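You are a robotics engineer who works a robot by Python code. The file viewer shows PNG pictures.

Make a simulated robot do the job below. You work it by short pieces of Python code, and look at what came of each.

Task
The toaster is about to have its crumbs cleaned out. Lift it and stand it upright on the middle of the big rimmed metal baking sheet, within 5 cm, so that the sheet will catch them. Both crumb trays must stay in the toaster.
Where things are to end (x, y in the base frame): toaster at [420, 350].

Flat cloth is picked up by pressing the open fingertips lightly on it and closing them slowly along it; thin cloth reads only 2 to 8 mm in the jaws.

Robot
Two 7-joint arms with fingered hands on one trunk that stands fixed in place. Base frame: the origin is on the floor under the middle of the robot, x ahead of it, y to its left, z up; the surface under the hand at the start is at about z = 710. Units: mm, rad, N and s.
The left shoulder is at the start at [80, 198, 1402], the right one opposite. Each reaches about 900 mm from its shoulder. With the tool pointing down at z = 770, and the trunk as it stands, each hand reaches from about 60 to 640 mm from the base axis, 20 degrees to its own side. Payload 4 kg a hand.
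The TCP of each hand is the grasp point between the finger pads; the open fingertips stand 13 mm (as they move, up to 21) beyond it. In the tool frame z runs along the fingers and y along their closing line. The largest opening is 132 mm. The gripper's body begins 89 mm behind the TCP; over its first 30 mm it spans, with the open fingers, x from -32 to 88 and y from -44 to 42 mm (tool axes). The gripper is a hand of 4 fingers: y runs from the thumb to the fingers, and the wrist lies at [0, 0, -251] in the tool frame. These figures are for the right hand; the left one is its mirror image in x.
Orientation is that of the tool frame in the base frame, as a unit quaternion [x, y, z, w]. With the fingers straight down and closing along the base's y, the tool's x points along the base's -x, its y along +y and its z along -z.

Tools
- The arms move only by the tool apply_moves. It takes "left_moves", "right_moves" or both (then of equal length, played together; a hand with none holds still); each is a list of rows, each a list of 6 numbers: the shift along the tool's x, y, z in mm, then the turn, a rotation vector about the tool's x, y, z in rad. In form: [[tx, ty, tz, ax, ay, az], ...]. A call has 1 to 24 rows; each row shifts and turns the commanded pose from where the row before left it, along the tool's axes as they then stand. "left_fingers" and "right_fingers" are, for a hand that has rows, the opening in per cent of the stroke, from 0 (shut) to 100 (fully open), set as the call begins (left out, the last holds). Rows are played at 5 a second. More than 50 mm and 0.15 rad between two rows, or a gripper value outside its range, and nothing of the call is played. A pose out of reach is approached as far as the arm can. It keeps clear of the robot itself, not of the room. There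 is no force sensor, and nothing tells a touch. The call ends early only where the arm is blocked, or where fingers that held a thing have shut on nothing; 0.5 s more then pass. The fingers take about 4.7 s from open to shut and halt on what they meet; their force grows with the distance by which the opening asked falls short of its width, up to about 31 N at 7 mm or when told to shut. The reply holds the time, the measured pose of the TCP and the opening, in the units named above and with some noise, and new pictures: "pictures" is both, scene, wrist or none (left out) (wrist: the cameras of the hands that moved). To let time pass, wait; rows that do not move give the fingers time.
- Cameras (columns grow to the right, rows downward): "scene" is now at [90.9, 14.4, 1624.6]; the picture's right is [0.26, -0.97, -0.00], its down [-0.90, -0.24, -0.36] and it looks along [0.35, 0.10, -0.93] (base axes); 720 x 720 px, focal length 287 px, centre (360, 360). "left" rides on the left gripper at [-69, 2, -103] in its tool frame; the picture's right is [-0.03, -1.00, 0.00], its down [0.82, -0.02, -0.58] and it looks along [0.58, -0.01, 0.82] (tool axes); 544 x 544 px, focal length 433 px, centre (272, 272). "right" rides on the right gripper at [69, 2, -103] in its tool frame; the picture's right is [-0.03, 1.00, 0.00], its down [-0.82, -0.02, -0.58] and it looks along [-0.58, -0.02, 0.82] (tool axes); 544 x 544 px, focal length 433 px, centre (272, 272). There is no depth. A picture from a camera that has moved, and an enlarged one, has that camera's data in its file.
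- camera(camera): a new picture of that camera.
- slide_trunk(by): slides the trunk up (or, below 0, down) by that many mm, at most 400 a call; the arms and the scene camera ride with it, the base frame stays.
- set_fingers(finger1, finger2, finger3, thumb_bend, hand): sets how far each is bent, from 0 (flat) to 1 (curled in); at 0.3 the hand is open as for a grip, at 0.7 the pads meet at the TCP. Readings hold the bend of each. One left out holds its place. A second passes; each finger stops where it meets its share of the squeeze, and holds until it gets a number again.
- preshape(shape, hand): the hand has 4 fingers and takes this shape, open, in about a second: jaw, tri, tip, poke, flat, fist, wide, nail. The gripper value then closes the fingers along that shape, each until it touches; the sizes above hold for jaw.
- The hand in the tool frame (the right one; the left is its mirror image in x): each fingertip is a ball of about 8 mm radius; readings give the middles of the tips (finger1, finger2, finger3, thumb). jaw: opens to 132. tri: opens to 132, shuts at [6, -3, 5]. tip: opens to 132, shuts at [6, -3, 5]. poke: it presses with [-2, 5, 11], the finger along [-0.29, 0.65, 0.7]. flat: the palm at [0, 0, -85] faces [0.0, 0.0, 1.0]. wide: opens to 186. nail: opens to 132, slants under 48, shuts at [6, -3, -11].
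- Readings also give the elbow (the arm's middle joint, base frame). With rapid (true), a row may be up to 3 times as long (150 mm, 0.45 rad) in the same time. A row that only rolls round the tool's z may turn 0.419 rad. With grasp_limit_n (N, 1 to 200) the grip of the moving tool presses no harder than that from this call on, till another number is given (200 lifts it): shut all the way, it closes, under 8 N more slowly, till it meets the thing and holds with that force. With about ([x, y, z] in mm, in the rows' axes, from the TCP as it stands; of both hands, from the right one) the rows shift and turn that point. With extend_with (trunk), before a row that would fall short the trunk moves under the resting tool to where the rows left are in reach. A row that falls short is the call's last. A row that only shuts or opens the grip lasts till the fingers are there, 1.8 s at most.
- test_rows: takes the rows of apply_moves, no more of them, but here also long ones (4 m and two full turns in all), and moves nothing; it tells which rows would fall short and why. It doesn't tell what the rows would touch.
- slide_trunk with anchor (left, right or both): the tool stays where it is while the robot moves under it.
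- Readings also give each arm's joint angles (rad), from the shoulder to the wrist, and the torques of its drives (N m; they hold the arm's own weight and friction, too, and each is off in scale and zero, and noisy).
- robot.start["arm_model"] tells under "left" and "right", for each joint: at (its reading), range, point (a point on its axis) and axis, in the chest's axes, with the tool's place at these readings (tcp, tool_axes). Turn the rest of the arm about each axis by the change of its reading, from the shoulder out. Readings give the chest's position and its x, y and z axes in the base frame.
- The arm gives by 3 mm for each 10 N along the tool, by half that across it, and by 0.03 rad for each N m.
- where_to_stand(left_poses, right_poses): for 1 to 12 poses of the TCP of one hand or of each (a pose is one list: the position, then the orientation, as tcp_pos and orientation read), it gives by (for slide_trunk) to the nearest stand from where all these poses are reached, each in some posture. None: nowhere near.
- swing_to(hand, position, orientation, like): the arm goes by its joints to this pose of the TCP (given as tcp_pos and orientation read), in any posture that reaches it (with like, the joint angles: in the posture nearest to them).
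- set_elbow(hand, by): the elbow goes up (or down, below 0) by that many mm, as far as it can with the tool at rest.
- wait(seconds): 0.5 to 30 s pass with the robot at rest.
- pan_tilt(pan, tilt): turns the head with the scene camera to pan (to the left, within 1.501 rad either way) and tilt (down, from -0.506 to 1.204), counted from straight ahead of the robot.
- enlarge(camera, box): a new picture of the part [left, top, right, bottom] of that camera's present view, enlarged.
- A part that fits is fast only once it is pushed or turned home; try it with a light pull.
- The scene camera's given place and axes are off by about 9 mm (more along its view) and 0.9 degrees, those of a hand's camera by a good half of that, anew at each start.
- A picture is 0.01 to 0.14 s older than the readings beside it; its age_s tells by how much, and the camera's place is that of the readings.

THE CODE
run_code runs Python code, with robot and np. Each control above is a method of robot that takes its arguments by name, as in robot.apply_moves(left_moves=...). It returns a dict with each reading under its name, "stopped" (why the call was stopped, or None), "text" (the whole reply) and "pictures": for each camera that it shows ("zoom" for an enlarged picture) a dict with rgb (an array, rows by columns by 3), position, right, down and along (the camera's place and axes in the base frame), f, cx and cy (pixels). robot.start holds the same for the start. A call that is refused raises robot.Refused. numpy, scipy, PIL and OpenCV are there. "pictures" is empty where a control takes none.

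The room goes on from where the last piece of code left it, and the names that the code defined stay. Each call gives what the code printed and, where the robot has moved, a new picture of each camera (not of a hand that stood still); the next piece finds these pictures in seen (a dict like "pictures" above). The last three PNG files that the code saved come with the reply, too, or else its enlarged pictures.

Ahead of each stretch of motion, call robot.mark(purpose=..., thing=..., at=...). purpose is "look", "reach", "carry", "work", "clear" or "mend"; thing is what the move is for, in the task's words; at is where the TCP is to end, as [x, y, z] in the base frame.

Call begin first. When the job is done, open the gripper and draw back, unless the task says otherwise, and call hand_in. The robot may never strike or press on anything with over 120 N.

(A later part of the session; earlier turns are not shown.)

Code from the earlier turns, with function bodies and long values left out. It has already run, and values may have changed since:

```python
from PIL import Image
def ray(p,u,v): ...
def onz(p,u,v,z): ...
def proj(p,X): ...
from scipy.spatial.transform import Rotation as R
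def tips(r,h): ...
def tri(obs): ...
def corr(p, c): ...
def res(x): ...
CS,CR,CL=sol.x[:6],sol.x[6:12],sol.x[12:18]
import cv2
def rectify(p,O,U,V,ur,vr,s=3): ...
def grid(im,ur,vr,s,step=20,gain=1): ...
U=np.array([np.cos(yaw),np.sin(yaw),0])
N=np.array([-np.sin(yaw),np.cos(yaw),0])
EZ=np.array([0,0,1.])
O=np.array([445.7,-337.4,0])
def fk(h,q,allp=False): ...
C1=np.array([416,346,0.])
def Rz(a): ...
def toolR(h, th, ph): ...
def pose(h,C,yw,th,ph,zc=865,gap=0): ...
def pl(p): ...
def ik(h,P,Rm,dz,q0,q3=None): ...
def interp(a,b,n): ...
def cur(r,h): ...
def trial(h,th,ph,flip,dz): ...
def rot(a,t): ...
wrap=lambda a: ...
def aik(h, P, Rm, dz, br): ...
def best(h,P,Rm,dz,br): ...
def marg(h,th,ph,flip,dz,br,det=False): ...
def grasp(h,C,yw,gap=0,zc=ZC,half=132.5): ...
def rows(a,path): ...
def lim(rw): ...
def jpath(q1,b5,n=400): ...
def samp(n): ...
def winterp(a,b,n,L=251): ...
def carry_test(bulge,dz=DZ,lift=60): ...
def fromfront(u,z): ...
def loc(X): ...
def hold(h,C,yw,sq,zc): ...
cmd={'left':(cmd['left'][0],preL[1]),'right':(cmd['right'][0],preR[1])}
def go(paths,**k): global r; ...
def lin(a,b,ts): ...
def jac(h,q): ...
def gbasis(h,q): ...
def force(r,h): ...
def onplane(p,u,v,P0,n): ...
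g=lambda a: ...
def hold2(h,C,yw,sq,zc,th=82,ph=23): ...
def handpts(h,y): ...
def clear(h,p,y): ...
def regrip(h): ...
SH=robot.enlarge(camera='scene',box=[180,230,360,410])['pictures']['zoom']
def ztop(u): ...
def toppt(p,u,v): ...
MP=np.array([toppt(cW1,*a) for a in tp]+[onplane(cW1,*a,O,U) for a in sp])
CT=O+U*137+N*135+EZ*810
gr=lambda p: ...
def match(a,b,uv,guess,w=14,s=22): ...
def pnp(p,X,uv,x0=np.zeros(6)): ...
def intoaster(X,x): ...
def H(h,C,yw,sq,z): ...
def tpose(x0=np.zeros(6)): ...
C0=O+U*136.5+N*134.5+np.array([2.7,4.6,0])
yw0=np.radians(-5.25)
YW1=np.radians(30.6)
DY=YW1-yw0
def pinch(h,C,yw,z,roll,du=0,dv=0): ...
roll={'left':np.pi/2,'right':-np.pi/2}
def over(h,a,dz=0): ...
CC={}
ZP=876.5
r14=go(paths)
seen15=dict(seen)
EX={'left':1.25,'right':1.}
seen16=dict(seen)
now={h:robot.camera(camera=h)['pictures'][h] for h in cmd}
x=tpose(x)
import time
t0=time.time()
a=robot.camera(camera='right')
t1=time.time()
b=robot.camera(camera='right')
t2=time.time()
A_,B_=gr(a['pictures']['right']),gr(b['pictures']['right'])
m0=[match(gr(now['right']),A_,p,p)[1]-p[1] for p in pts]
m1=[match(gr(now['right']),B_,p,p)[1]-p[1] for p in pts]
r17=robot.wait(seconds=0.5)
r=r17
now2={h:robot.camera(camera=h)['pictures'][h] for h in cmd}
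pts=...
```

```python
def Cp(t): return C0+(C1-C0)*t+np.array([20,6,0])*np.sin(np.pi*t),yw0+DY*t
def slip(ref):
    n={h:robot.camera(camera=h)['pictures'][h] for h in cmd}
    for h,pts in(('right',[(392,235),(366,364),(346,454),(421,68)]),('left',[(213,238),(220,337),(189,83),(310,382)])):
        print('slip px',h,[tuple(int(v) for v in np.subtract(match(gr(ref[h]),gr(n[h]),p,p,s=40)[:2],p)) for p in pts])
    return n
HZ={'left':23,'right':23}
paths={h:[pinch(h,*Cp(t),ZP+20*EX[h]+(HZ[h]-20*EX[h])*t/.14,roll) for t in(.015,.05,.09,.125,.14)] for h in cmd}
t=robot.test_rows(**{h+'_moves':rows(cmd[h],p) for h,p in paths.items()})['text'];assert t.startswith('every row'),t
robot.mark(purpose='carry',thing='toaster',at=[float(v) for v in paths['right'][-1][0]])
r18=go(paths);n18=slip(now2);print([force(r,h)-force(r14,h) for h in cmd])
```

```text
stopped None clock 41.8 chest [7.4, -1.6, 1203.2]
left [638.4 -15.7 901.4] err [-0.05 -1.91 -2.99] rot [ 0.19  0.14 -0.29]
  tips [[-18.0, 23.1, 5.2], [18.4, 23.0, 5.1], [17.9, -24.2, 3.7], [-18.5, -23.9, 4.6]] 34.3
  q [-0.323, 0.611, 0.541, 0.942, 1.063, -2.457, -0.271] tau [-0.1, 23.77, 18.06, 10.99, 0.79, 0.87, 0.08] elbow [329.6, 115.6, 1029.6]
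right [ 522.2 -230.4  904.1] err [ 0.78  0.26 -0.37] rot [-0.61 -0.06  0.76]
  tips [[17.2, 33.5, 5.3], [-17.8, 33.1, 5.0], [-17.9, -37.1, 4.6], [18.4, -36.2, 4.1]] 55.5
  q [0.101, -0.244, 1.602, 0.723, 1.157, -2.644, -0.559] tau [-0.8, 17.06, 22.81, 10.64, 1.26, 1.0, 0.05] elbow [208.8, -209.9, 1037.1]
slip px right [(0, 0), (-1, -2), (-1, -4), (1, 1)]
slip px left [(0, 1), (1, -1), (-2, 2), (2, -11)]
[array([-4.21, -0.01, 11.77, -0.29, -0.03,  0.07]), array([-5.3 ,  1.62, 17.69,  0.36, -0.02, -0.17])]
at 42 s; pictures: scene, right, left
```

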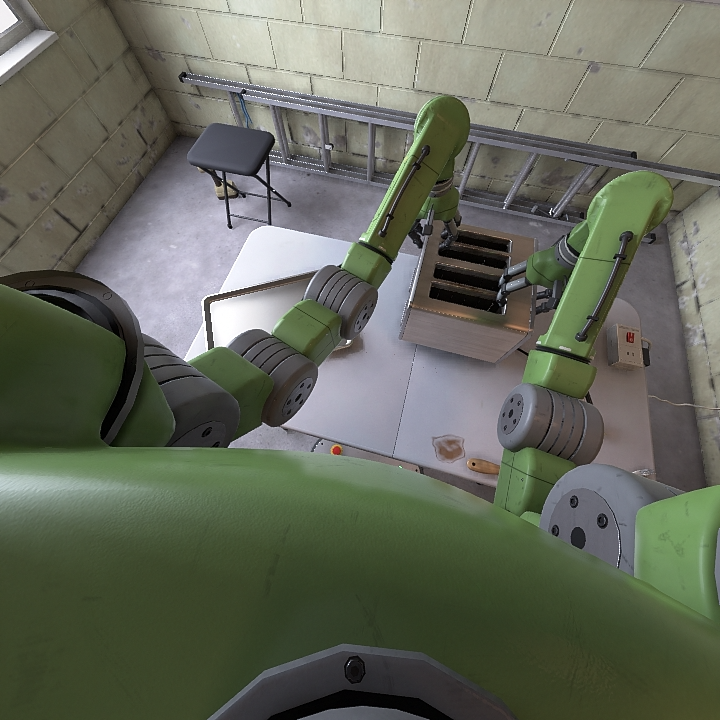

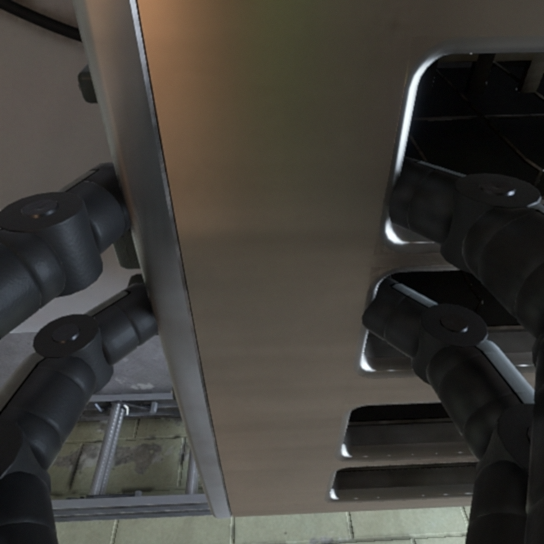

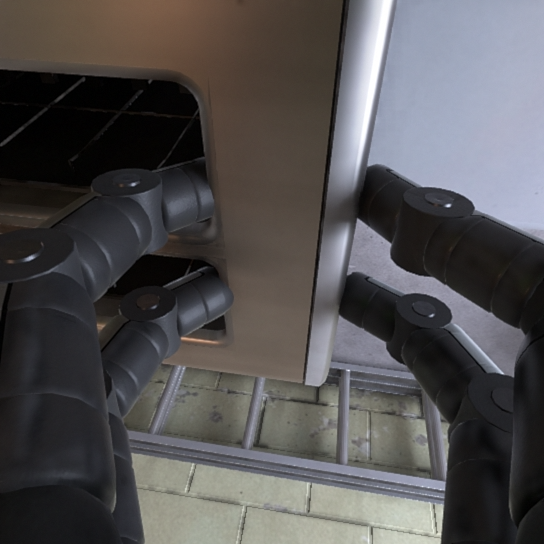

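```python
cS=corr(SH,CS);n1=np.array([np.cos(YW1),np.sin(YW1),0]);t1_=np.array([-np.sin(YW1),np.cos(YW1),0])
im=rectify(cS,C1+EZ*736,-t1_,n1,(-220,220),(-160,160),2.5);Image.fromarray(grid(im,(-220,220),(-160,160),2.5)).save('sheet.png')
UP2=48
paths={h:[pinch(h,*Cp(t),ZP+HZ[h],roll) for t in np.linspace(.14,1,20)[1:]]+[pinch(h,*Cp(1),ZP+HZ[h]-60,roll)] for h in cmd}
t=robot.test_rows(**{h+'_moves':rows(cmd[h],p) for h,p in paths.items()})['text'];print(t);assert t.startswith('every row'),t
robot.mark(purpose='carry',thing='toaster',at=[float(v) for v in cmd['right'][0]+EZ*UP2])
r=robot.slide_trunk(by=UP2);r19=r;print(r['stopped'],r['clock'])
for h in cmd: cmd[h]=(cmd[h][0]+EZ*UP2,cmd[h][1]);print(cur(r,h)[0]-cmd[h][0],r[h+'_opening'])
n19=slip(now2);print([force(r,h)-force(r14,h) for h in cmd])
```

```text
every row is in reach
left fingertips at the last pose, as now bent (base frame): [[407.0, 445.0, 836.0], [437.0, 463.0, 841.0], [415.0, 504.0, 834.0], [384.0, 486.0, 829.0]]
right fingertips at the last pose, as now bent (base frame): [[380.0, 250.0, 840.0], [411.0, 269.0, 843.0], [448.0, 208.0, 840.0], [416.0, 190.0, 837.0]]
None 43.0
[ 0.55 -2.51 -4.79] 34.4
[ 1.48  0.76 -2.07] 55.5
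slip px right [(-1, -1), (-1, -2), (-1, -4), (1, -1)]
slip px left [(0, 1), (2, 0), (-2, 2), (2, -10)]
[array([-2.62, -1.55, 11.26, -0.2 ,  0.12,  0.05]), array([-5.42,  1.99, 18.19,  0.32, -0.01, -0.16])]
at 43 s; pictures: scene, right, left, sheet.png
```

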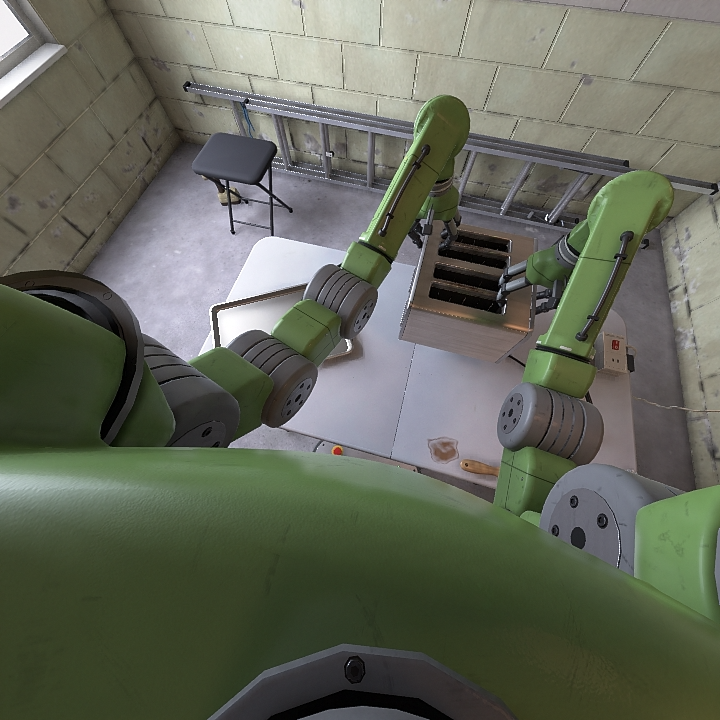

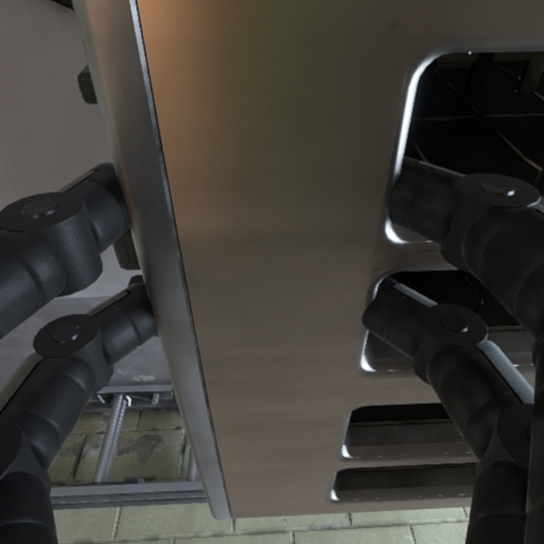

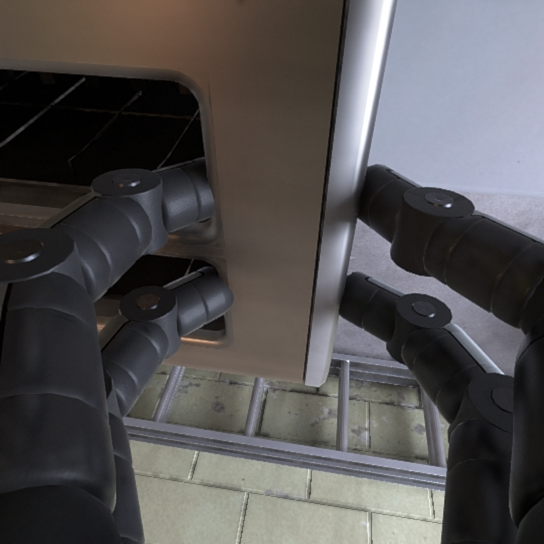

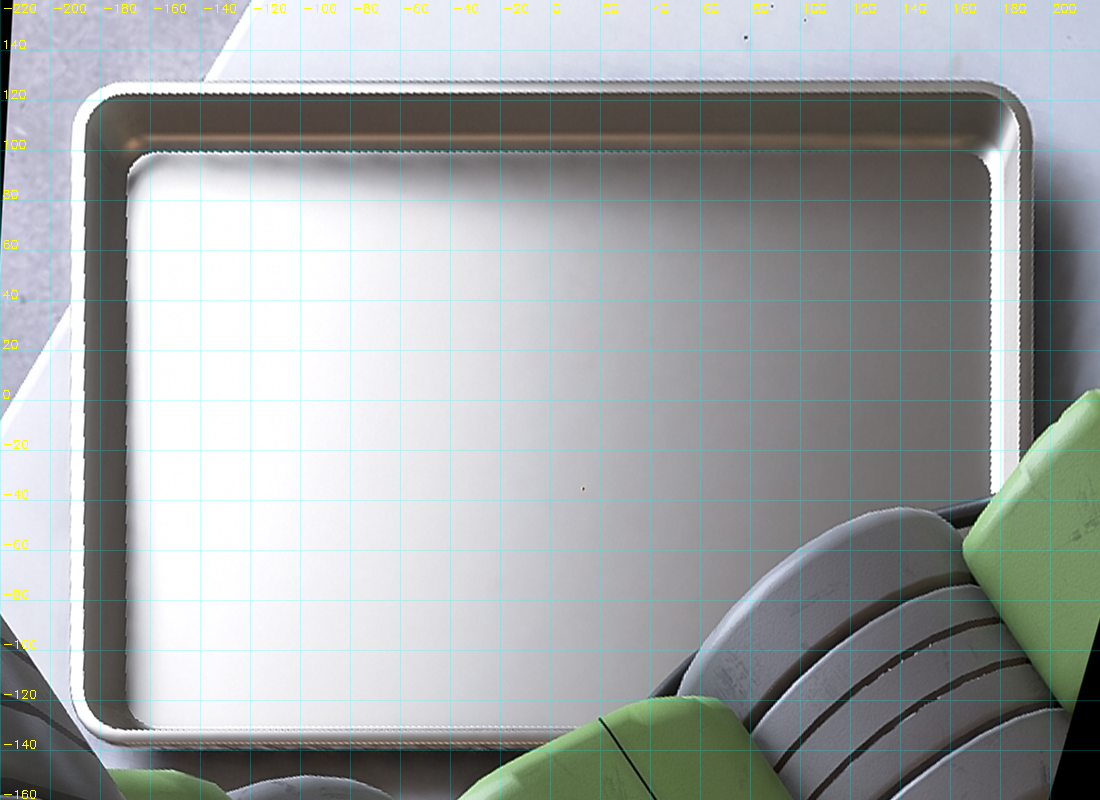

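```python
Ca,ya=Cp(.14);C1=np.array([413,343.3,0]);YE=YW1-np.radians(1.6);ZK=ZP+23+UP2
w=np.r_[.2,.5,.8,np.ones(14),.8,.55,.35,.15];ss=np.cumsum(w)/w.sum()
def at(h,s,z): return pinch(h,Ca+(C1-Ca)*s+np.array([18,6,0])*np.sin(np.pi*s),ya+(YE-ya)*s,z+(1.0 if h=='left' else 0)*min(1,5*s),roll)
paths={h:[at(h,s,ZK-14*np.clip((s-.88)/.12,0,1)**2) for s in ss] for h in cmd}
t=robot.test_rows(**{h+'_moves':rows(cmd[h],p) for h,p in paths.items()})['text'];print(t,[lim(rows(cmd[h],paths[h])) for h in cmd]);assert t.startswith('every row'),t
robot.mark(purpose='carry',thing='toaster',at=[float(v) for v in paths['right'][-1][0]])
r20=go(paths);n20=slip(now2);print([force(r,h) for h in cmd])
E1=robot.enlarge(camera='scene',box=[180,220,380,420])['pictures']['zoom']
```

```text
every row is in reach
left fingertips at the last pose, as now bent (base frame): [[406.0, 443.0, 929.0], [437.0, 461.0, 934.0], [416.0, 502.0, 927.0], [384.0, 485.0, 922.0]]
right fingertips at the last pose, as now bent (base frame): [[374.0, 248.0, 935.0], [405.0, 266.0, 938.0], [440.0, 205.0, 934.0], [408.0, 187.0, 932.0]] [(21, np.float64(31.4), np.float64(0.029)), (21, np.float64(27.5), np.float64(0.029))]
stopped None clock 47.7 chest [4.8, 4.5, 1253.2]
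left [409.  475.1 931.8] err [ 0.26  1.78 -7.59] rot [-0.17  0.24 -0.94]
  tips [[-18.0, 23.1, 5.2], [18.2, 25.1, 5.4], [17.9, -24.2, 3.7], [-18.5, -23.9, 4.6]] 34.4
  q [0.81, -0.216, 1.304, 1.066, 1.513, -2.861, -0.494] tau [-0.5, 16.22, 17.24, 10.09, 0.78, 1.46, 0.36] elbow [168.8, 291.4, 1045.3]
right [406.6 231.7 937.7] err [-5.93  4.78 -0.77] rot [-0.66 -0.33  0.05]
  tips [[17.2, 33.5, 5.3], [-17.8, 33.1, 5.0], [-17.9, -37.1, 4.6], [18.4, -36.2, 4.1]] 55.6
  q [-0.923, 0.267, 1.126, 0.6, 0.93, -2.429, -0.225] tau [-2.33, 23.01, 23.13, 11.62, 1.49, 0.89, -0.44] elbow [208.9, -21.8, 1097.9]
slip px right [(-3, 2), (-6, 1), (-18, 40), (1, 3)]
slip px left [(-1, 1), (-1, -1), (2, 1), (-2, -3)]
[array([ 6.03,  2.98,  9.18,  0.03, -0.04,  0.25]), array([-8.1 , -2.66, 18.07,  0.55,  0.01,  0.17])]
at 48 s; pictures: scene, right, left, 202_zoom.png
```

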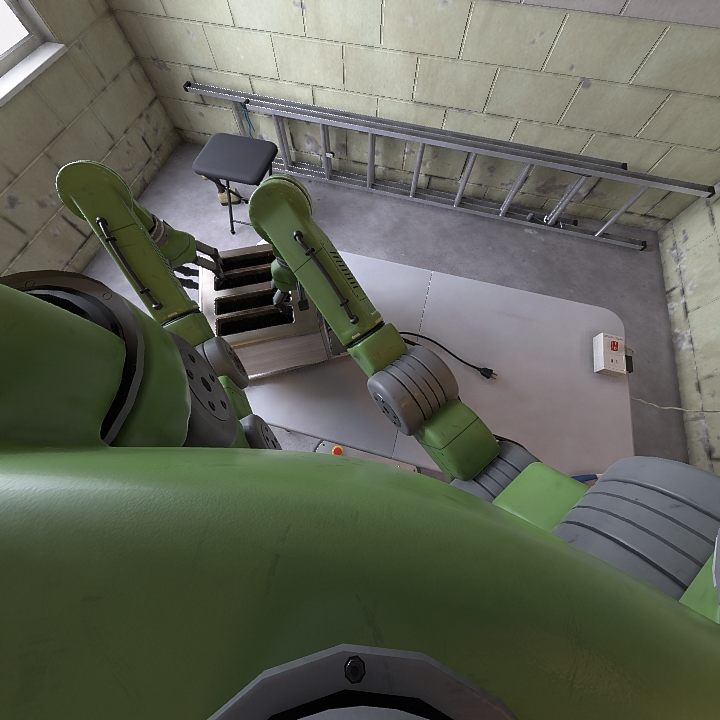

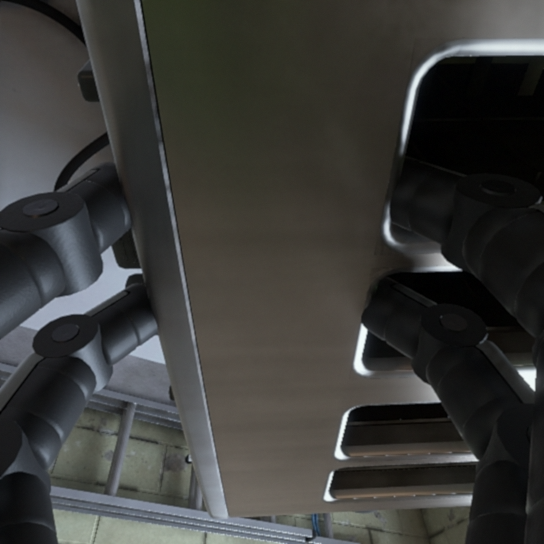

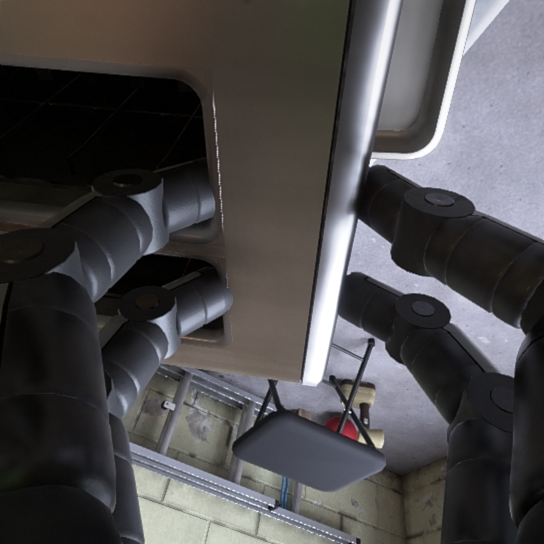

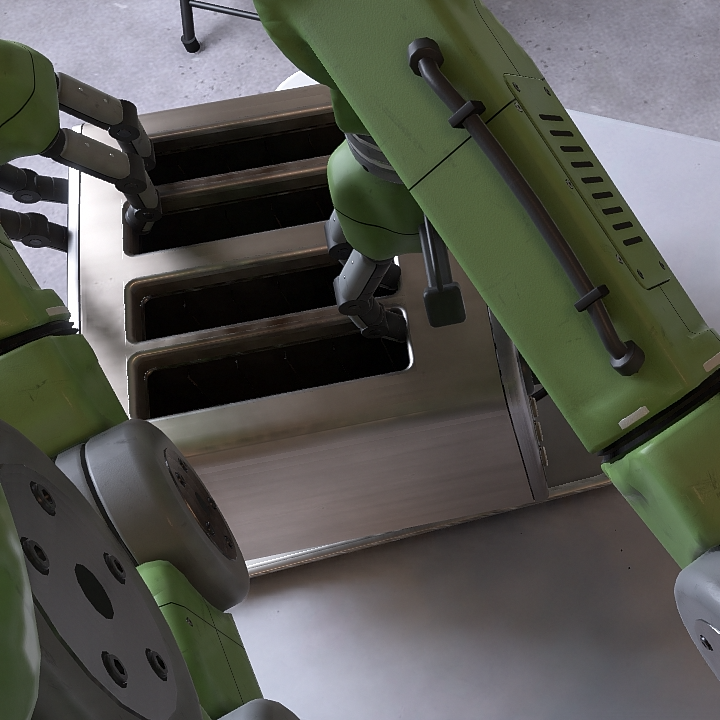

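```python
cE=corr(E1,CS)
idx=[3,4,10,11,12,13,16,0];uv=np.array([(409,367),(403,309),(129,342),(128,283),(132,355),(126,254),(533,501),(82,125)],float)
x,e=pnp(cE,MP[idx],uv,np.array([-180,560,40,0,0,34.]));print(x,e,CT+x[:3])
Rr=R.from_rotvec(np.radians(x[3:]));print('U',Rr.apply(U),np.degrees(np.arctan2(*Rr.apply(U)[[1,0]])),'N',Rr.apply(N))
for u_,v_ in((0,1),(274,1),(0,266),(274,266),(137,134)):
    X=CT+x[:3]+Rr.apply(O+U*u_+N*v_+EZ*724-CT);print((u_,v_),round((X-C1)@n1,1),round((X-C1)@t1_,1),round(X[2],1))
for uv_ in((250,576),(400,540),(605,486)):
    X=onz(cE,*uv_,733);print('near rim',(X-C1)@n1,(X-C1)@t1_)
pL=corr(seen['left'],CC['left'])
for uv_ in((390,160),(410,159),(452,90),(470,20)):
    X=onz(pL,*uv_,735);print('rim L',(X-C1)@n1,(X-C1)@t1_)
```

```text
[-185.23  562.06   40.58    0.34    2.29   31.43] 1.2460860372621418 [407.86 348.24 850.58]
U [ 0.89  0.45 -0.04] 26.844005403567685 N [-0.45  0.89  0.01]
(0, 1) -150.5 -116.5 768.0
(274, 1) 122.7 -134.4 757.7
(0, 266) -133.0 147.9 771.5
(274, 266) 140.2 130.0 761.3
(137, 134) -5.1 7.2 764.6
near rim -132.1352320990586 112.73551980706327
near rim -134.47232388054678 -2.5330291262650424
near rim -133.83362604925068 -166.4330267724732
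rim L 135.20789887695457 159.27168220119313
rim L 133.74080988190752 172.89377839548473
rim L 85.45665332884577 190.07580905699854
rim L 46.55708184574702 190.74087663139
at 48 s; pictures: none, as the robot has not moved
```

```python
CF=C1+3.5*n1-6*t1_;YF=YE+np.radians(1.0);ZF=ZK-14-30
paths={h:lin(cmd[h],pinch(h,CF,YF,ZF+(2 if h=='left' else 0),roll),[.2,.48,.72,.88,.96,1]) for h in cmd}
robot.mark(purpose='carry',thing='toaster',at=[float(v) for v in paths['right'][-1][0]])
r21=go(paths);print([force(r,h) for h in cmd])
E2=robot.enlarge(camera='scene',box=[180,220,380,420])['pictures']['zoom']
```

```text
stopped None clock 49.3 chest [4.7, 4.4, 1252.7]
left [414.5 472.  902.5] err [ 1.96  2.16 -7.89] rot [-0.28  0.17 -0.63]
  tips [[-18.0, 23.1, 5.2], [18.2, 25.1, 5.4], [17.4, -23.3, 4.2], [-18.5, -23.9, 4.6]] 34.4
  q [0.796, -0.244, 1.257, 1.082, 1.316, -2.651, -0.665] tau [0.28, 15.67, 17.29, 10.63, 0.53, 1.42, 0.33] elbow [164.4, 282.4, 1034.2]
right [414.3 226.7 909.7] err [-6.33  3.16  1.23] rot [-0.57 -0.35 -0.  ]
  tips [[17.9, 34.3, 5.1], [-17.8, 33.1, 5.0], [-17.9, -37.1, 4.6], [18.4, -36.2, 4.1]] 55.6
  q [-0.902, 0.258, 1.045, 0.648, 0.88, -2.349, -0.319] tau [-2.07, 22.65, 21.67, 10.52, 1.26, 0.49, -0.46] elbow [213.3, -28.8, 1080.2]
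[array([ 3.28,  2.63,  9.76,  0.04, -0.14,  0.27]), array([-6.45, -1.8 , 15.78,  0.25,  0.06,  0.23])]
at 49 s; pictures: scene, right, left, 205_zoom.png
```

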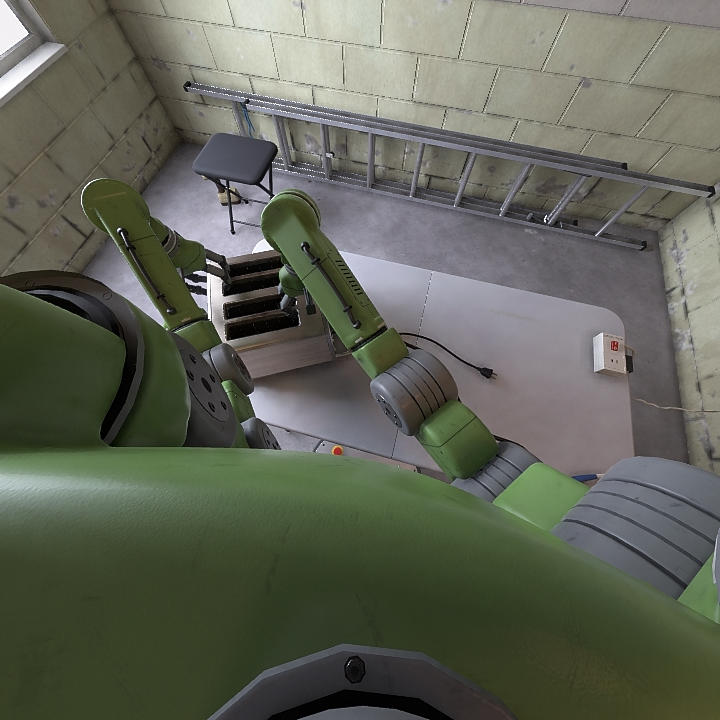

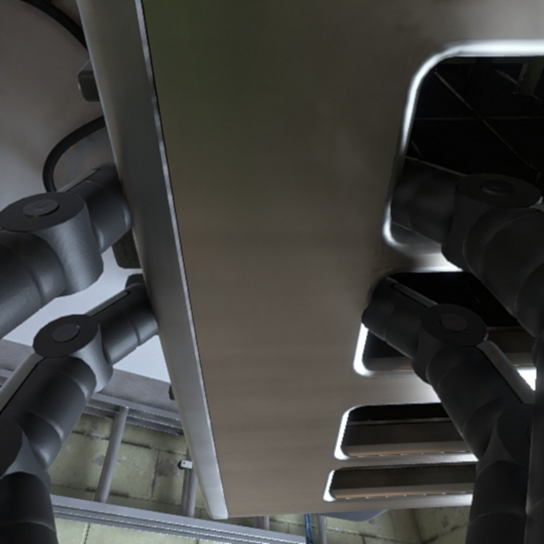

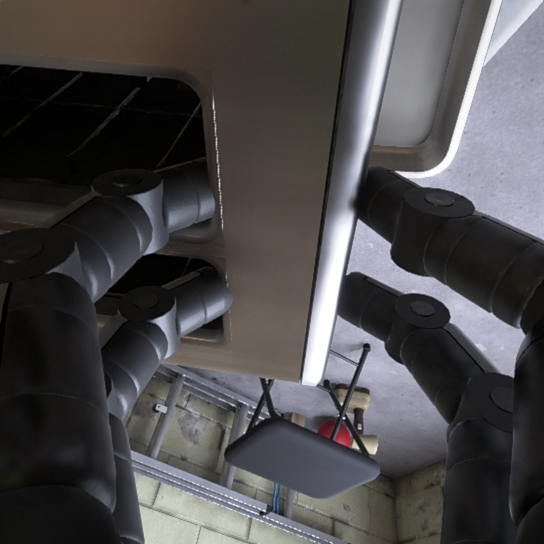

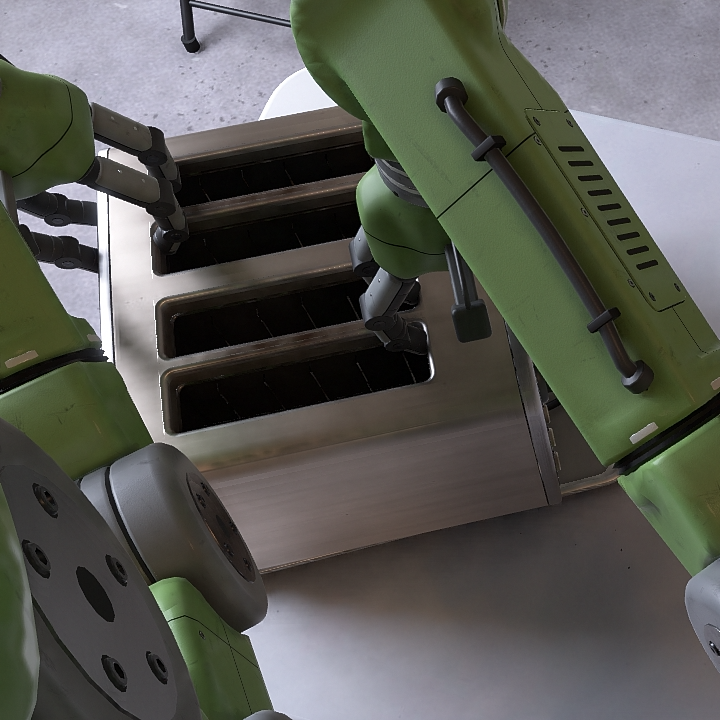

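```python
robot.mark(purpose='carry',thing='toaster',at=[float(v) for v in cmd['right'][0]-EZ*7])
r22=go({h:[(cmd[h][0]-EZ*d_,cmd[h][1]) for d_ in(3.5,7)] for h in cmd});print([force(r,h) for h in cmd])
E3=robot.enlarge(camera='scene',box=[180,220,380,420])['pictures']['zoom']
idx2=[2,3,4,10,11,12,13,16,0];uv2=np.array([(168,433),(432,380),(424,324),(162,358),(159,301),(165,372),(156,274),(549,505),(108,150)],float)
def report(E,uv):
    x,e=pnp(corr(E,CS),MP[idx2],uv,np.array([-180,560,10,0,0,34.]));print(x,e,CT+x[:3])
    Rr=R.from_rotvec(np.radians(x[3:]));print('up',Rr.apply(EZ)@n1,Rr.apply(EZ)@t1_)
    for u_,v_ in((0,1),(274,1),(0,266),(274,266),(137,134)):
        X=CT+x[:3]+Rr.apply(O+U*u_+N*v_+EZ*724-CT);print((u_,v_),round((X-C1)@n1,1),round((X-C1)@t1_,1),round(X[2],1))
report(E2,uv2);report(E3,np.array([match(gr(E2),gr(E3),a,a)[:2] for a in uv2],float))
```

```text
stopped None clock 50.1 chest [4.4, 3.6, 1253.8]
left [413.  472.3 901. ] err [ 0.46  2.46 -2.39] rot [-0.18  0.21 -0.51]
  tips [[-18.0, 23.1, 5.2], [18.2, 25.1, 5.4], [17.2, -24.3, 4.8], [-18.5, -23.9, 4.6]] 34.4
  q [0.798, -0.237, 1.234, 1.089, 1.304, -2.635, -0.679] tau [0.38, 11.25, 12.4, 6.87, 0.58, 0.77, 0.29] elbow [163.1, 282.3, 1031.2]
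right [416.3 228.4 908.3] err [-4.33  4.86  6.83] rot [-0.51 -0.58  0.13]
  tips [[17.9, 34.3, 5.1], [-17.8, 33.1, 5.0], [-17.9, -37.1, 4.6], [18.4, -36.2, 4.1]] 55.3
  q [-0.902, 0.262, 1.035, 0.649, 0.871, -2.339, -0.328] tau [-1.88, 17.3, 16.68, 7.06, 1.13, 0.04, -0.35] elbow [213.5, -31.1, 1081.0]
[array([ 2.72,  2.02, -0.05, -0.22, -0.15,  0.13]), array([-6.78, -2.81,  6.52,  0.18,  0.06,  0.18])]
[-181.68  554.37   17.13    0.28    2.59   32.19] 1.352982586736734 [411.41 340.55 827.13]
up 0.04203546436395493 -0.015890186701291463
(0, 1) -150.1 -126.9 745.2
(274, 1) 123.2 -141.1 733.5
(0, 266) -136.2 137.7 748.9
(274, 266) 137.2 123.5 737.1
(137, 134) -6.4 -1.2 741.2
[-182.09  554.52   15.19   -0.29    2.81   32.28] 1.3486733976089655 [411.   340.7  825.19]
up 0.04814288944248199 -0.007274078705925519
(0, 1) -150.7 -127.5 745.3
(274, 1) 122.6 -141.4 732.0
(0, 266) -137.2 137.2 746.6
(274, 266) 136.2 123.3 733.3
(137, 134) -7.2 -1.6 739.3
at 50 s; pictures: scene, left, 208_zoom.png
```

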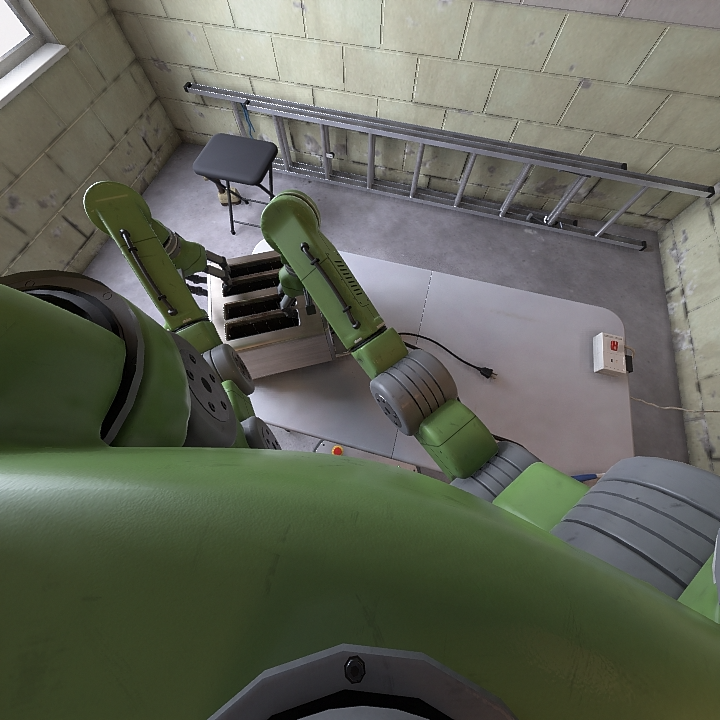

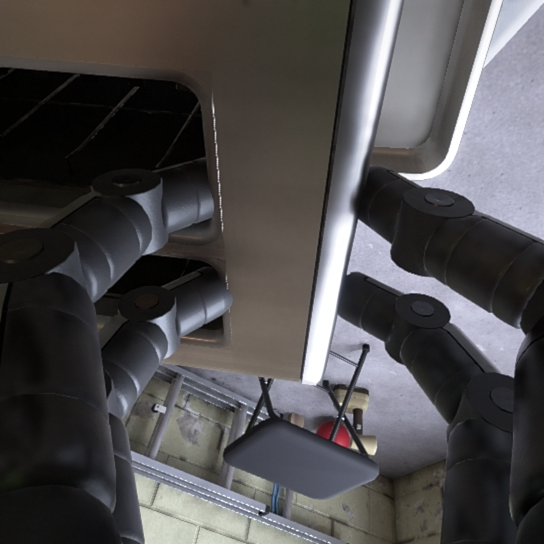

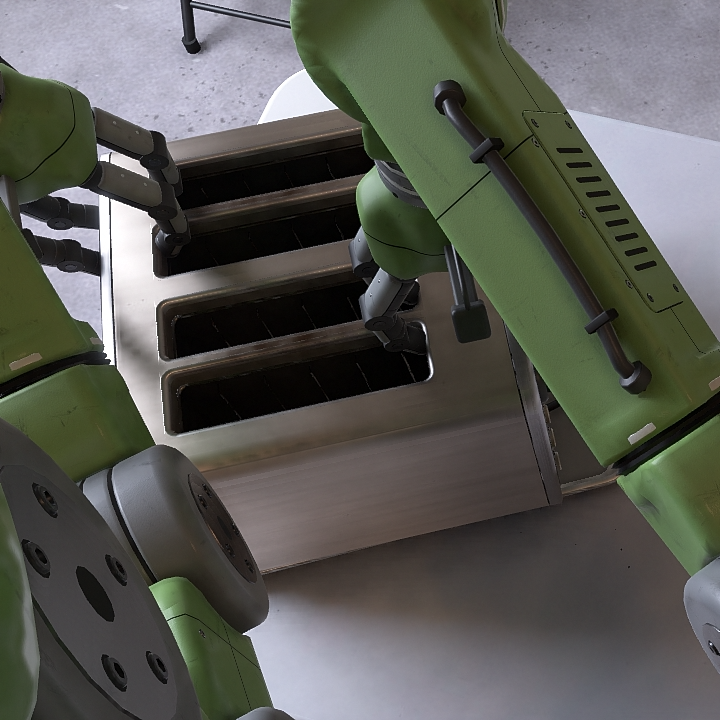

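```python
sh={'left':np.array([0,1.2,-.5]),'right':np.array([-2.5,2.5,-3.5])}
robot.mark(purpose='carry',thing='toaster',at=[float(v) for v in cmd['right'][0]+sh['right']])
r23=go({h:[(cmd[h][0]+sh[h],cmd[h][1])] for h in cmd});F=[force(r,h) for h in cmd];print(F)
assert r['stopped'] is None and F[0][2]+F[1][2]<7
robot.mark(purpose='clear',thing='toaster',at=[float(v) for v in cmd['right'][0]+EZ*110])
r24=go({h:[cmd[h]] for h in cmd},left_fingers=43,right_fingers=64);print([force(r,h) for h in cmd])
assert r['left_opening']>50 and r['right_opening']>77
r=robot.slide_trunk(by=110);r25=r;print(r['text'])
for h in cmd: cmd[h]=(cmd[h][0]+EZ*110,cmd[h][1])
```

```text
stopped None clock 50.7 chest [3.1, 3.1, 1253.8]
left [412.6 472.6 900.8] err [ 0.06  1.56 -2.09] rot [-0.18  0.21 -0.51]
  tips [[-18.0, 23.1, 5.2], [18.2, 25.1, 5.4], [17.2, -24.3, 4.8], [-18.5, -23.9, 4.6]] 34.4
  q [0.801, -0.232, 1.229, 1.087, 1.302, -2.635, -0.682] tau [-0.01, 9.9, 11.81, 6.2, 0.84, 0.9, 0.27] elbow [165.7, 284.3, 1031.9]
right [414.  228.2 907.8] err [-4.13  2.16  9.83] rot [-0.73 -0.64  0.12]
  tips [[17.9, 34.3, 5.1], [-17.8, 33.1, 5.0], [-17.9, -37.1, 4.6], [18.4, -36.2, 4.1]] 55.6
  q [-0.908, 0.269, 1.028, 0.648, 0.862, -2.334, -0.328] tau [-3.78, 13.91, 13.92, 5.75, 2.11, 1.43, -0.39] elbow [212.4, -27.0, 1082.2]
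[array([ 1.75, -0.34, -0.92, -0.27, -0.22,  0.18]), array([-7.03,  2.73, -1.46,  0.45, -0.04,  0.1 ])]
stopped None clock 53.1 chest [3.3, 1.7, 1254.2]
left [413.8 469.8 895.5] err [ 1.26 -1.24 -7.39] rot [-0.23 -0.15 -0.25]
  tips [[-18.6, 36.2, 5.2], [18.0, 35.5, 5.5], [18.2, -36.1, 5.1], [-18.5, -36.7, 5.5]] 56.6
  q [0.798, -0.237, 1.211, 1.105, 1.288, -2.613, -0.689] tau [0.47, 10.84, 12.13, 6.68, -0.09, 0.24, 0.05] elbow [163.1, 284.7, 1026.5]
right [411.6 225.9 898.8] err [-6.53 -0.14  0.83] rot [ 0.3  -0.15  0.78]
  tips [[17.9, 49.5, 5.6], [-18.8, 49.6, 4.6], [-17.8, -49.3, 5.4], [18.7, -50.1, 5.3]] 84.4
  q [-0.899, 0.237, 1.026, 0.674, 0.867, -2.313, -0.358] tau [-0.35, 14.58, 14.65, 6.07, 0.34, -0.07, -0.01] elbow [211.2, -33.1, 1075.5]
[array([ 1.87,  2.94, -0.96,  0.01, -0.01, -0.01]), array([-4.1 , -3.51,  1.81,  0.28, -0.07, -0.05])]
clock: 55.0
left_tcp_pos: [415.3, 470.2, 1005.5]
left_orientation: [0.962, 0.25, 0.088, 0.06]
left_opening: 56.6
left_shape: jaw
left_bend: [0.53, 0.53, 0.53, 0.53]
left_fingertips: [[-18.6, 36.2, 5.2], [18.0, 35.5, 5.5], [18.2, -36.1, 5.1], [-18.5, -36.7, 5.5]]
left_joint angles: [0.798, -0.253, 1.253, 1.068, 1.267, -2.588, -0.712]
left_joint torques: [0.6, 10.25, 11.9, 6.3, -0.01, 0.17, 0.13]
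left_elbow: [163.8, 281.4, 1140.8]
right_tcp_pos: [411.8, 225.3, 1008.7]
right_orientation: [-0.266, 0.962, 0.039, 0.037]
right_opening: 84.4
right_shape: jaw
right_bend: [0.45, 0.45, 0.44, 0.44]
right_fingertips: [[17.9, 49.5, 5.6], [-18.8, 49.6, 4.6], [-17.8, -49.3, 5.4], [18.7, -50.1, 5.3]]
right_joint angles: [-0.897, 0.237, 1.037, 0.66, 0.864, -2.307, -0.363]
right_joint torques: [-0.41, 14.37, 14.61, 6.05, 0.3, -0.03, -0.01]
right_elbow: [210.5, -35.3, 1187.4]
trunk travel left (down, up): [-774.0, 66.0]
chest position: [2.4, 2.1, 1361.8]
chest axes: [[1.0, 0.0, -0.0018], [0.0, 1.0, -0.0019], [0.0018, 0.0019, 1.0]]
head pan, tilt: [0.265, 1.201]
at 55 s; pictures: scene, right, left
```

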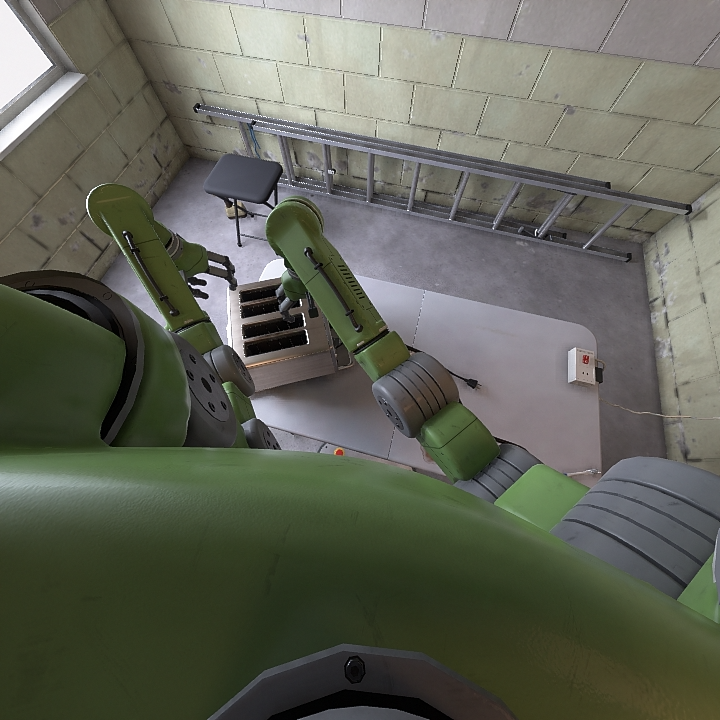

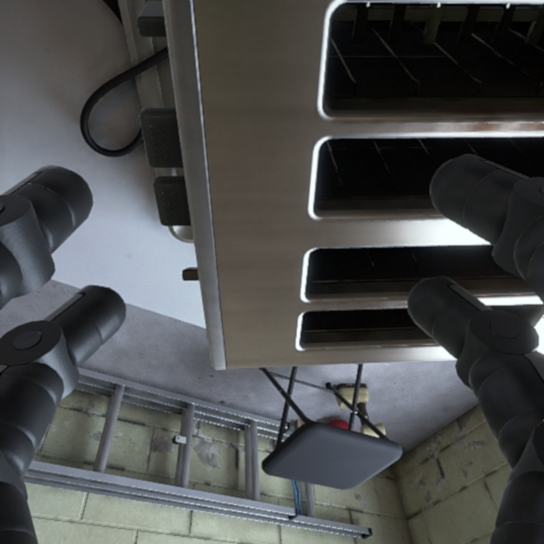

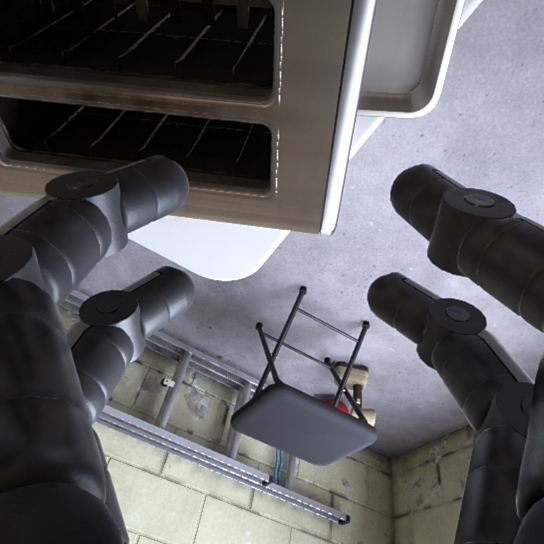

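```python
ts=np.cumsum([.4,.8,1,1,1,1,1,1,.8,.4]);ts/=ts[-1]
paths={'left':lin(cmd['left'],(cmd['left'][0]+t1_*110-n1*60,cmd['left'][1]),ts),'right':lin(cmd['right'],(np.array([460,-130,1010.]),Rz(-.4)@cmd['right'][1]),ts)}
t=robot.test_rows(**{h+'_moves':rows(cmd[h],p) for h,p in paths.items()})['text'];print(t);assert t.startswith('every row'),t
robot.mark(purpose='clear',thing='toaster',at=[460,-130,1010])
r26=go(paths,left_fingers=100,right_fingers=100)
E4=robot.enlarge(camera='scene',box=[210,260,370,420])['pictures']['zoom']
E5=robot.enlarge(camera='left',box=[0,0,330,330])['pictures']['zoom']
```

```text
every row is in reach
left fingertips at the last pose, as now bent (base frame): [[309.0, 494.0, 1004.0], [340.0, 512.0, 1009.0], [306.0, 574.0, 997.0], [275.0, 558.0, 992.0]]
right fingertips at the last pose, as now bent (base frame): [[434.0, -82.0, 1007.0], [469.0, -77.0, 1010.0], [484.0, -176.0, 1005.0], [447.0, -181.0, 1001.0]]
stopped None clock 57.5 chest [2.8, 1.1, 1365.4]
left [ 305.5  535.3 1006.1] err [ 0.6   0.12 -6.79] rot [-0.23 -0.15 -0.25]
  tips [[-17.8, 73.5, 4.5], [18.5, 73.7, 6.1], [17.7, -73.2, 4.9], [-17.4, -75.0, 5.2]] 130.7
  q [1.114, -0.326, 1.321, 1.047, 1.375, -2.686, -0.934] tau [0.0, 9.12, 12.03, 6.71, -0.06, 0.17, 0.14] elbow [124.4, 292.2, 1147.9]
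right [ 458.1 -129.6 1011. ] err [-1.9  0.4  1. ] rot [ 0.   -0.27  0.93]
  tips [[17.7, 73.8, 4.9], [-18.2, 74.0, 6.6], [-18.6, -74.3, 4.8], [19.5, -73.5, 4.5]] 131.1
  q [-0.14, -0.525, 1.47, 1.11, 1.098, -2.569, -0.51] tau [-0.75, 7.82, 13.6, 5.7, 0.23, -0.08, -0.01] elbow [151.2, -185.7, 1154.8]
at 57 s; pictures: scene, right, left, 216_zoom.png, 217_zoom.png
```

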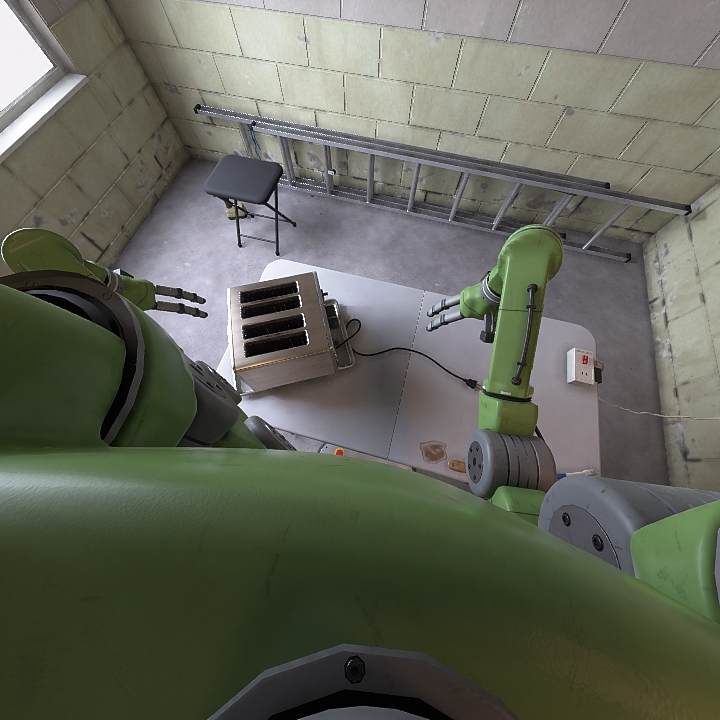

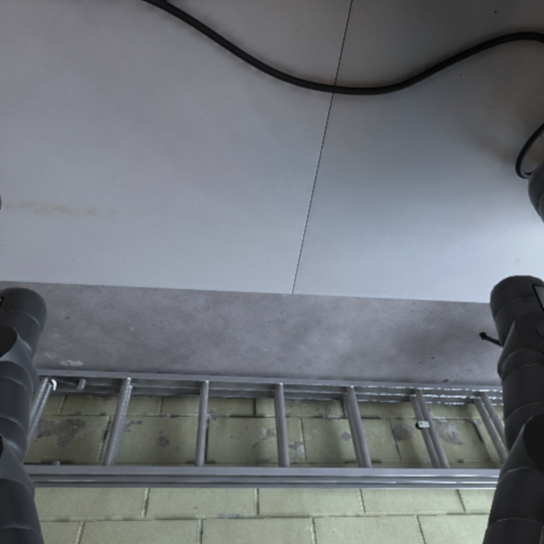

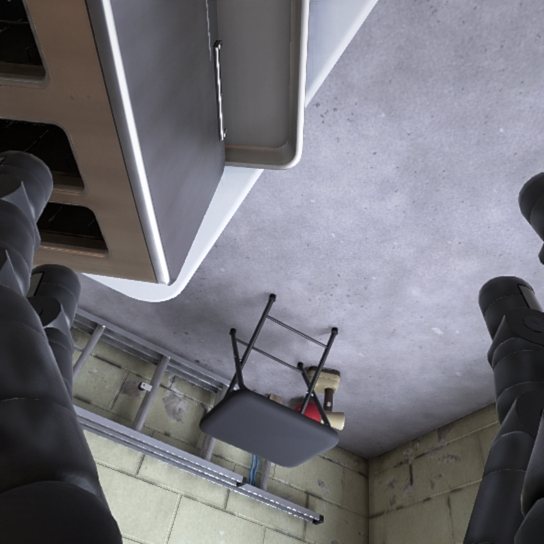

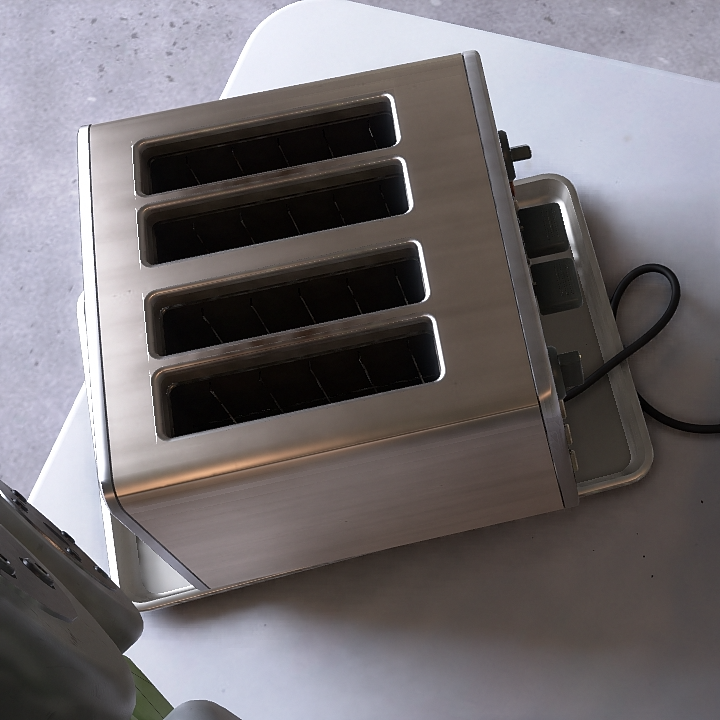

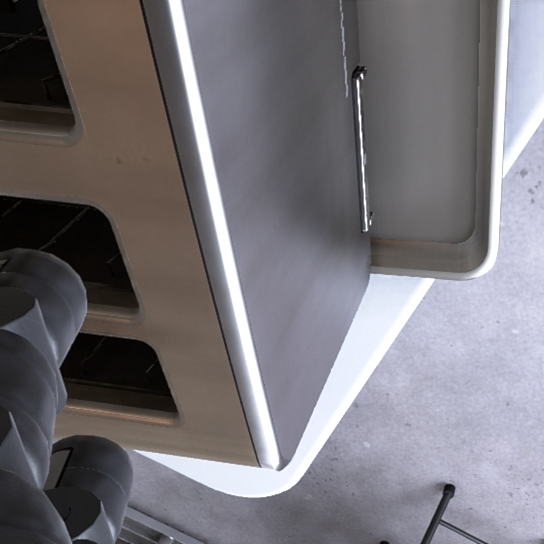

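```python
c4=corr(E4,CS)
idx=[0,1,2,3,15,16,17,18];uv=np.array([(90,126),(463,53),(161,438),(441,377),(210,589),(564,508),(118,497),(538,404)],float)
x,e=pnp(c4,MP[idx],uv,np.array([-180,560,10,0,0,34.]));print(x,e,'centre',CT+x[:3])
Rr=R.from_rotvec(np.radians(x[3:]));print('tilt',np.degrees(np.arccos(Rr.apply(EZ)[2])))
TW=lambda u_,v_,z_:CT+x[:3]+Rr.apply(O+U*u_+N*v_+EZ*z_-CT)
pL=corr(seen['left'],CC['left'])
print('far tray in left cam',proj(pL,TW(153,271,742)),proj(pL,TW(237,271,742)),'near tray',proj(pL,TW(121,271,742)),proj(pL,TW(121,291,742)))
im=g(E4['rgb']).copy()
for out in(0,10,20,30):
    a=proj(c4,TW(37,271+out,742));print(out,a);cv2.circle(im,tuple(int(v) for v in a),2,(255,0,0),-1)
Image.fromarray(im).crop((80,460,280,640)).resize((900,810),Image.LANCZOS).save('chk.png')
for uv_ in((140,611),(630,485),(652,450),(577,195)):
    X=onz(c4,*uv_,734);print('rim',round((X-C1)@n1,1),round((X-C1)@t1_,1))
z=robot.enlarge(camera='left',box=[160,0,280,120])['pictures']['zoom'];Image.fromarray(g(z['rgb'])).save('chk2.png')
```

```text
[-178.62  555.57   14.49    0.06    3.17   32.81] 1.2951504679245893 centre [414.46 341.75 824.49]
tilt 3.1251261915158914
far tray in left cam [224.2   44.46] [229.51 145.2 ] near tray [221.61  -4.59] [249.59  -2.32]
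0 [173.78 536.14]
10 [158.83 539.36]
20 [143.84 542.58]
30 [128.82 545.81]
rim -132.4 177.4
rim -135.0 -169.7
rim -113.5 -191.9
rim 108.2 -192.5
at 57 s; pictures: chk.png, chk2.png
```

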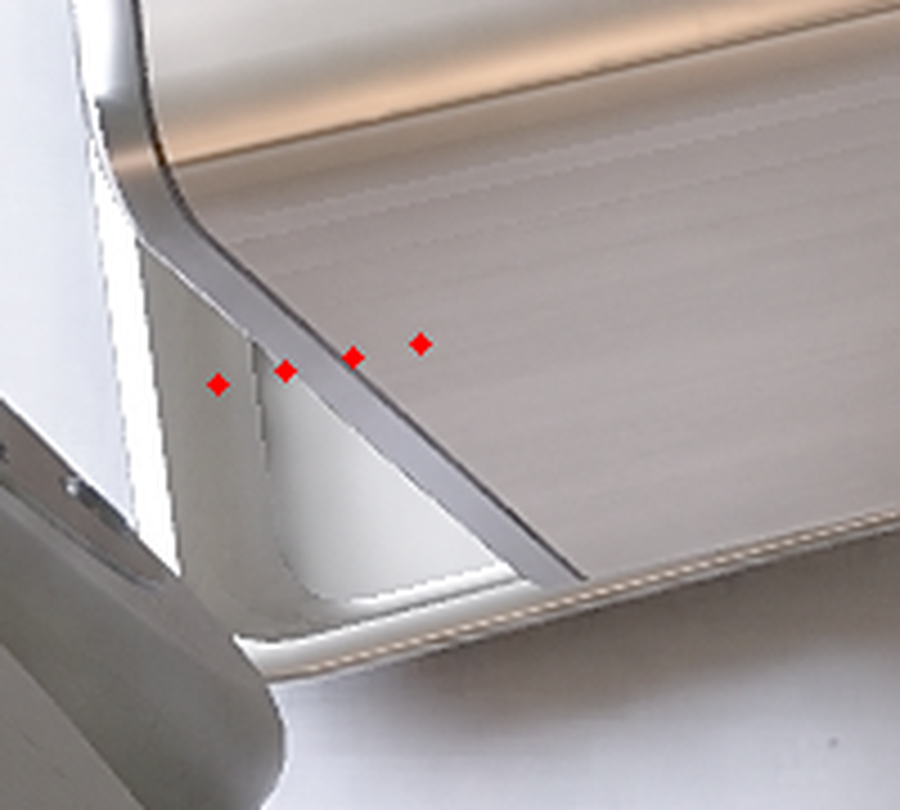

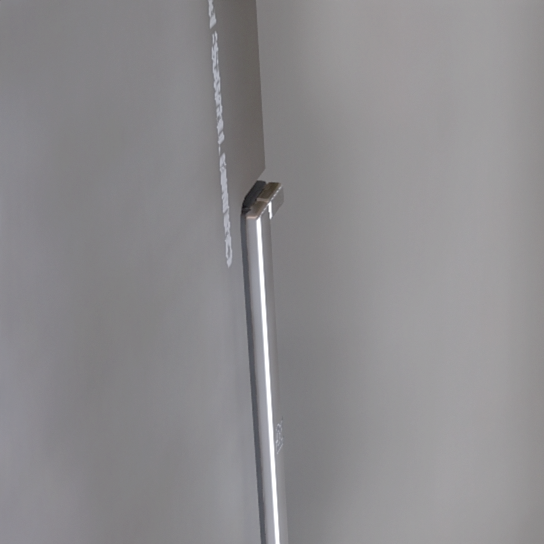

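```python
def plane(p,a,b):
    n=np.cross(ray(p,*a)[1],ray(p,*b)[1]);return n/np.linalg.norm(n)
c5=corr(E5,CC['left'])
Pn=np.array([plane(c4,(564,508),(542,416)),plane(c4,(80+582/4.5,460+576/4.5),(80+222/4.5,460+246/4.5)),plane(c5,(368,285),(300,440))])
v=np.linalg.svd(Pn)[2][-1];v*=np.sign(v[2]);print(v,np.degrees(np.arccos(v[2])),np.degrees(v@n1),np.degrees(v@t1_),np.degrees(Pn@v))
print(tri([(c4,90,126),(c5,260,467)]),MP[0])
z=robot.enlarge(camera='scene',box=[410,330,620,510])
```

```text
[0.05 0.03 1.  ] 3.036877389256364 3.0350847757796653 0.04744809277279256 [-0.13  0.06  0.09]
(array([474.23, 509.39, 899.25]), [0.8, 0.8]) [ 728.9  -101.91  893.4 ]
at 57 s; pictures: 220_zoom.png
```

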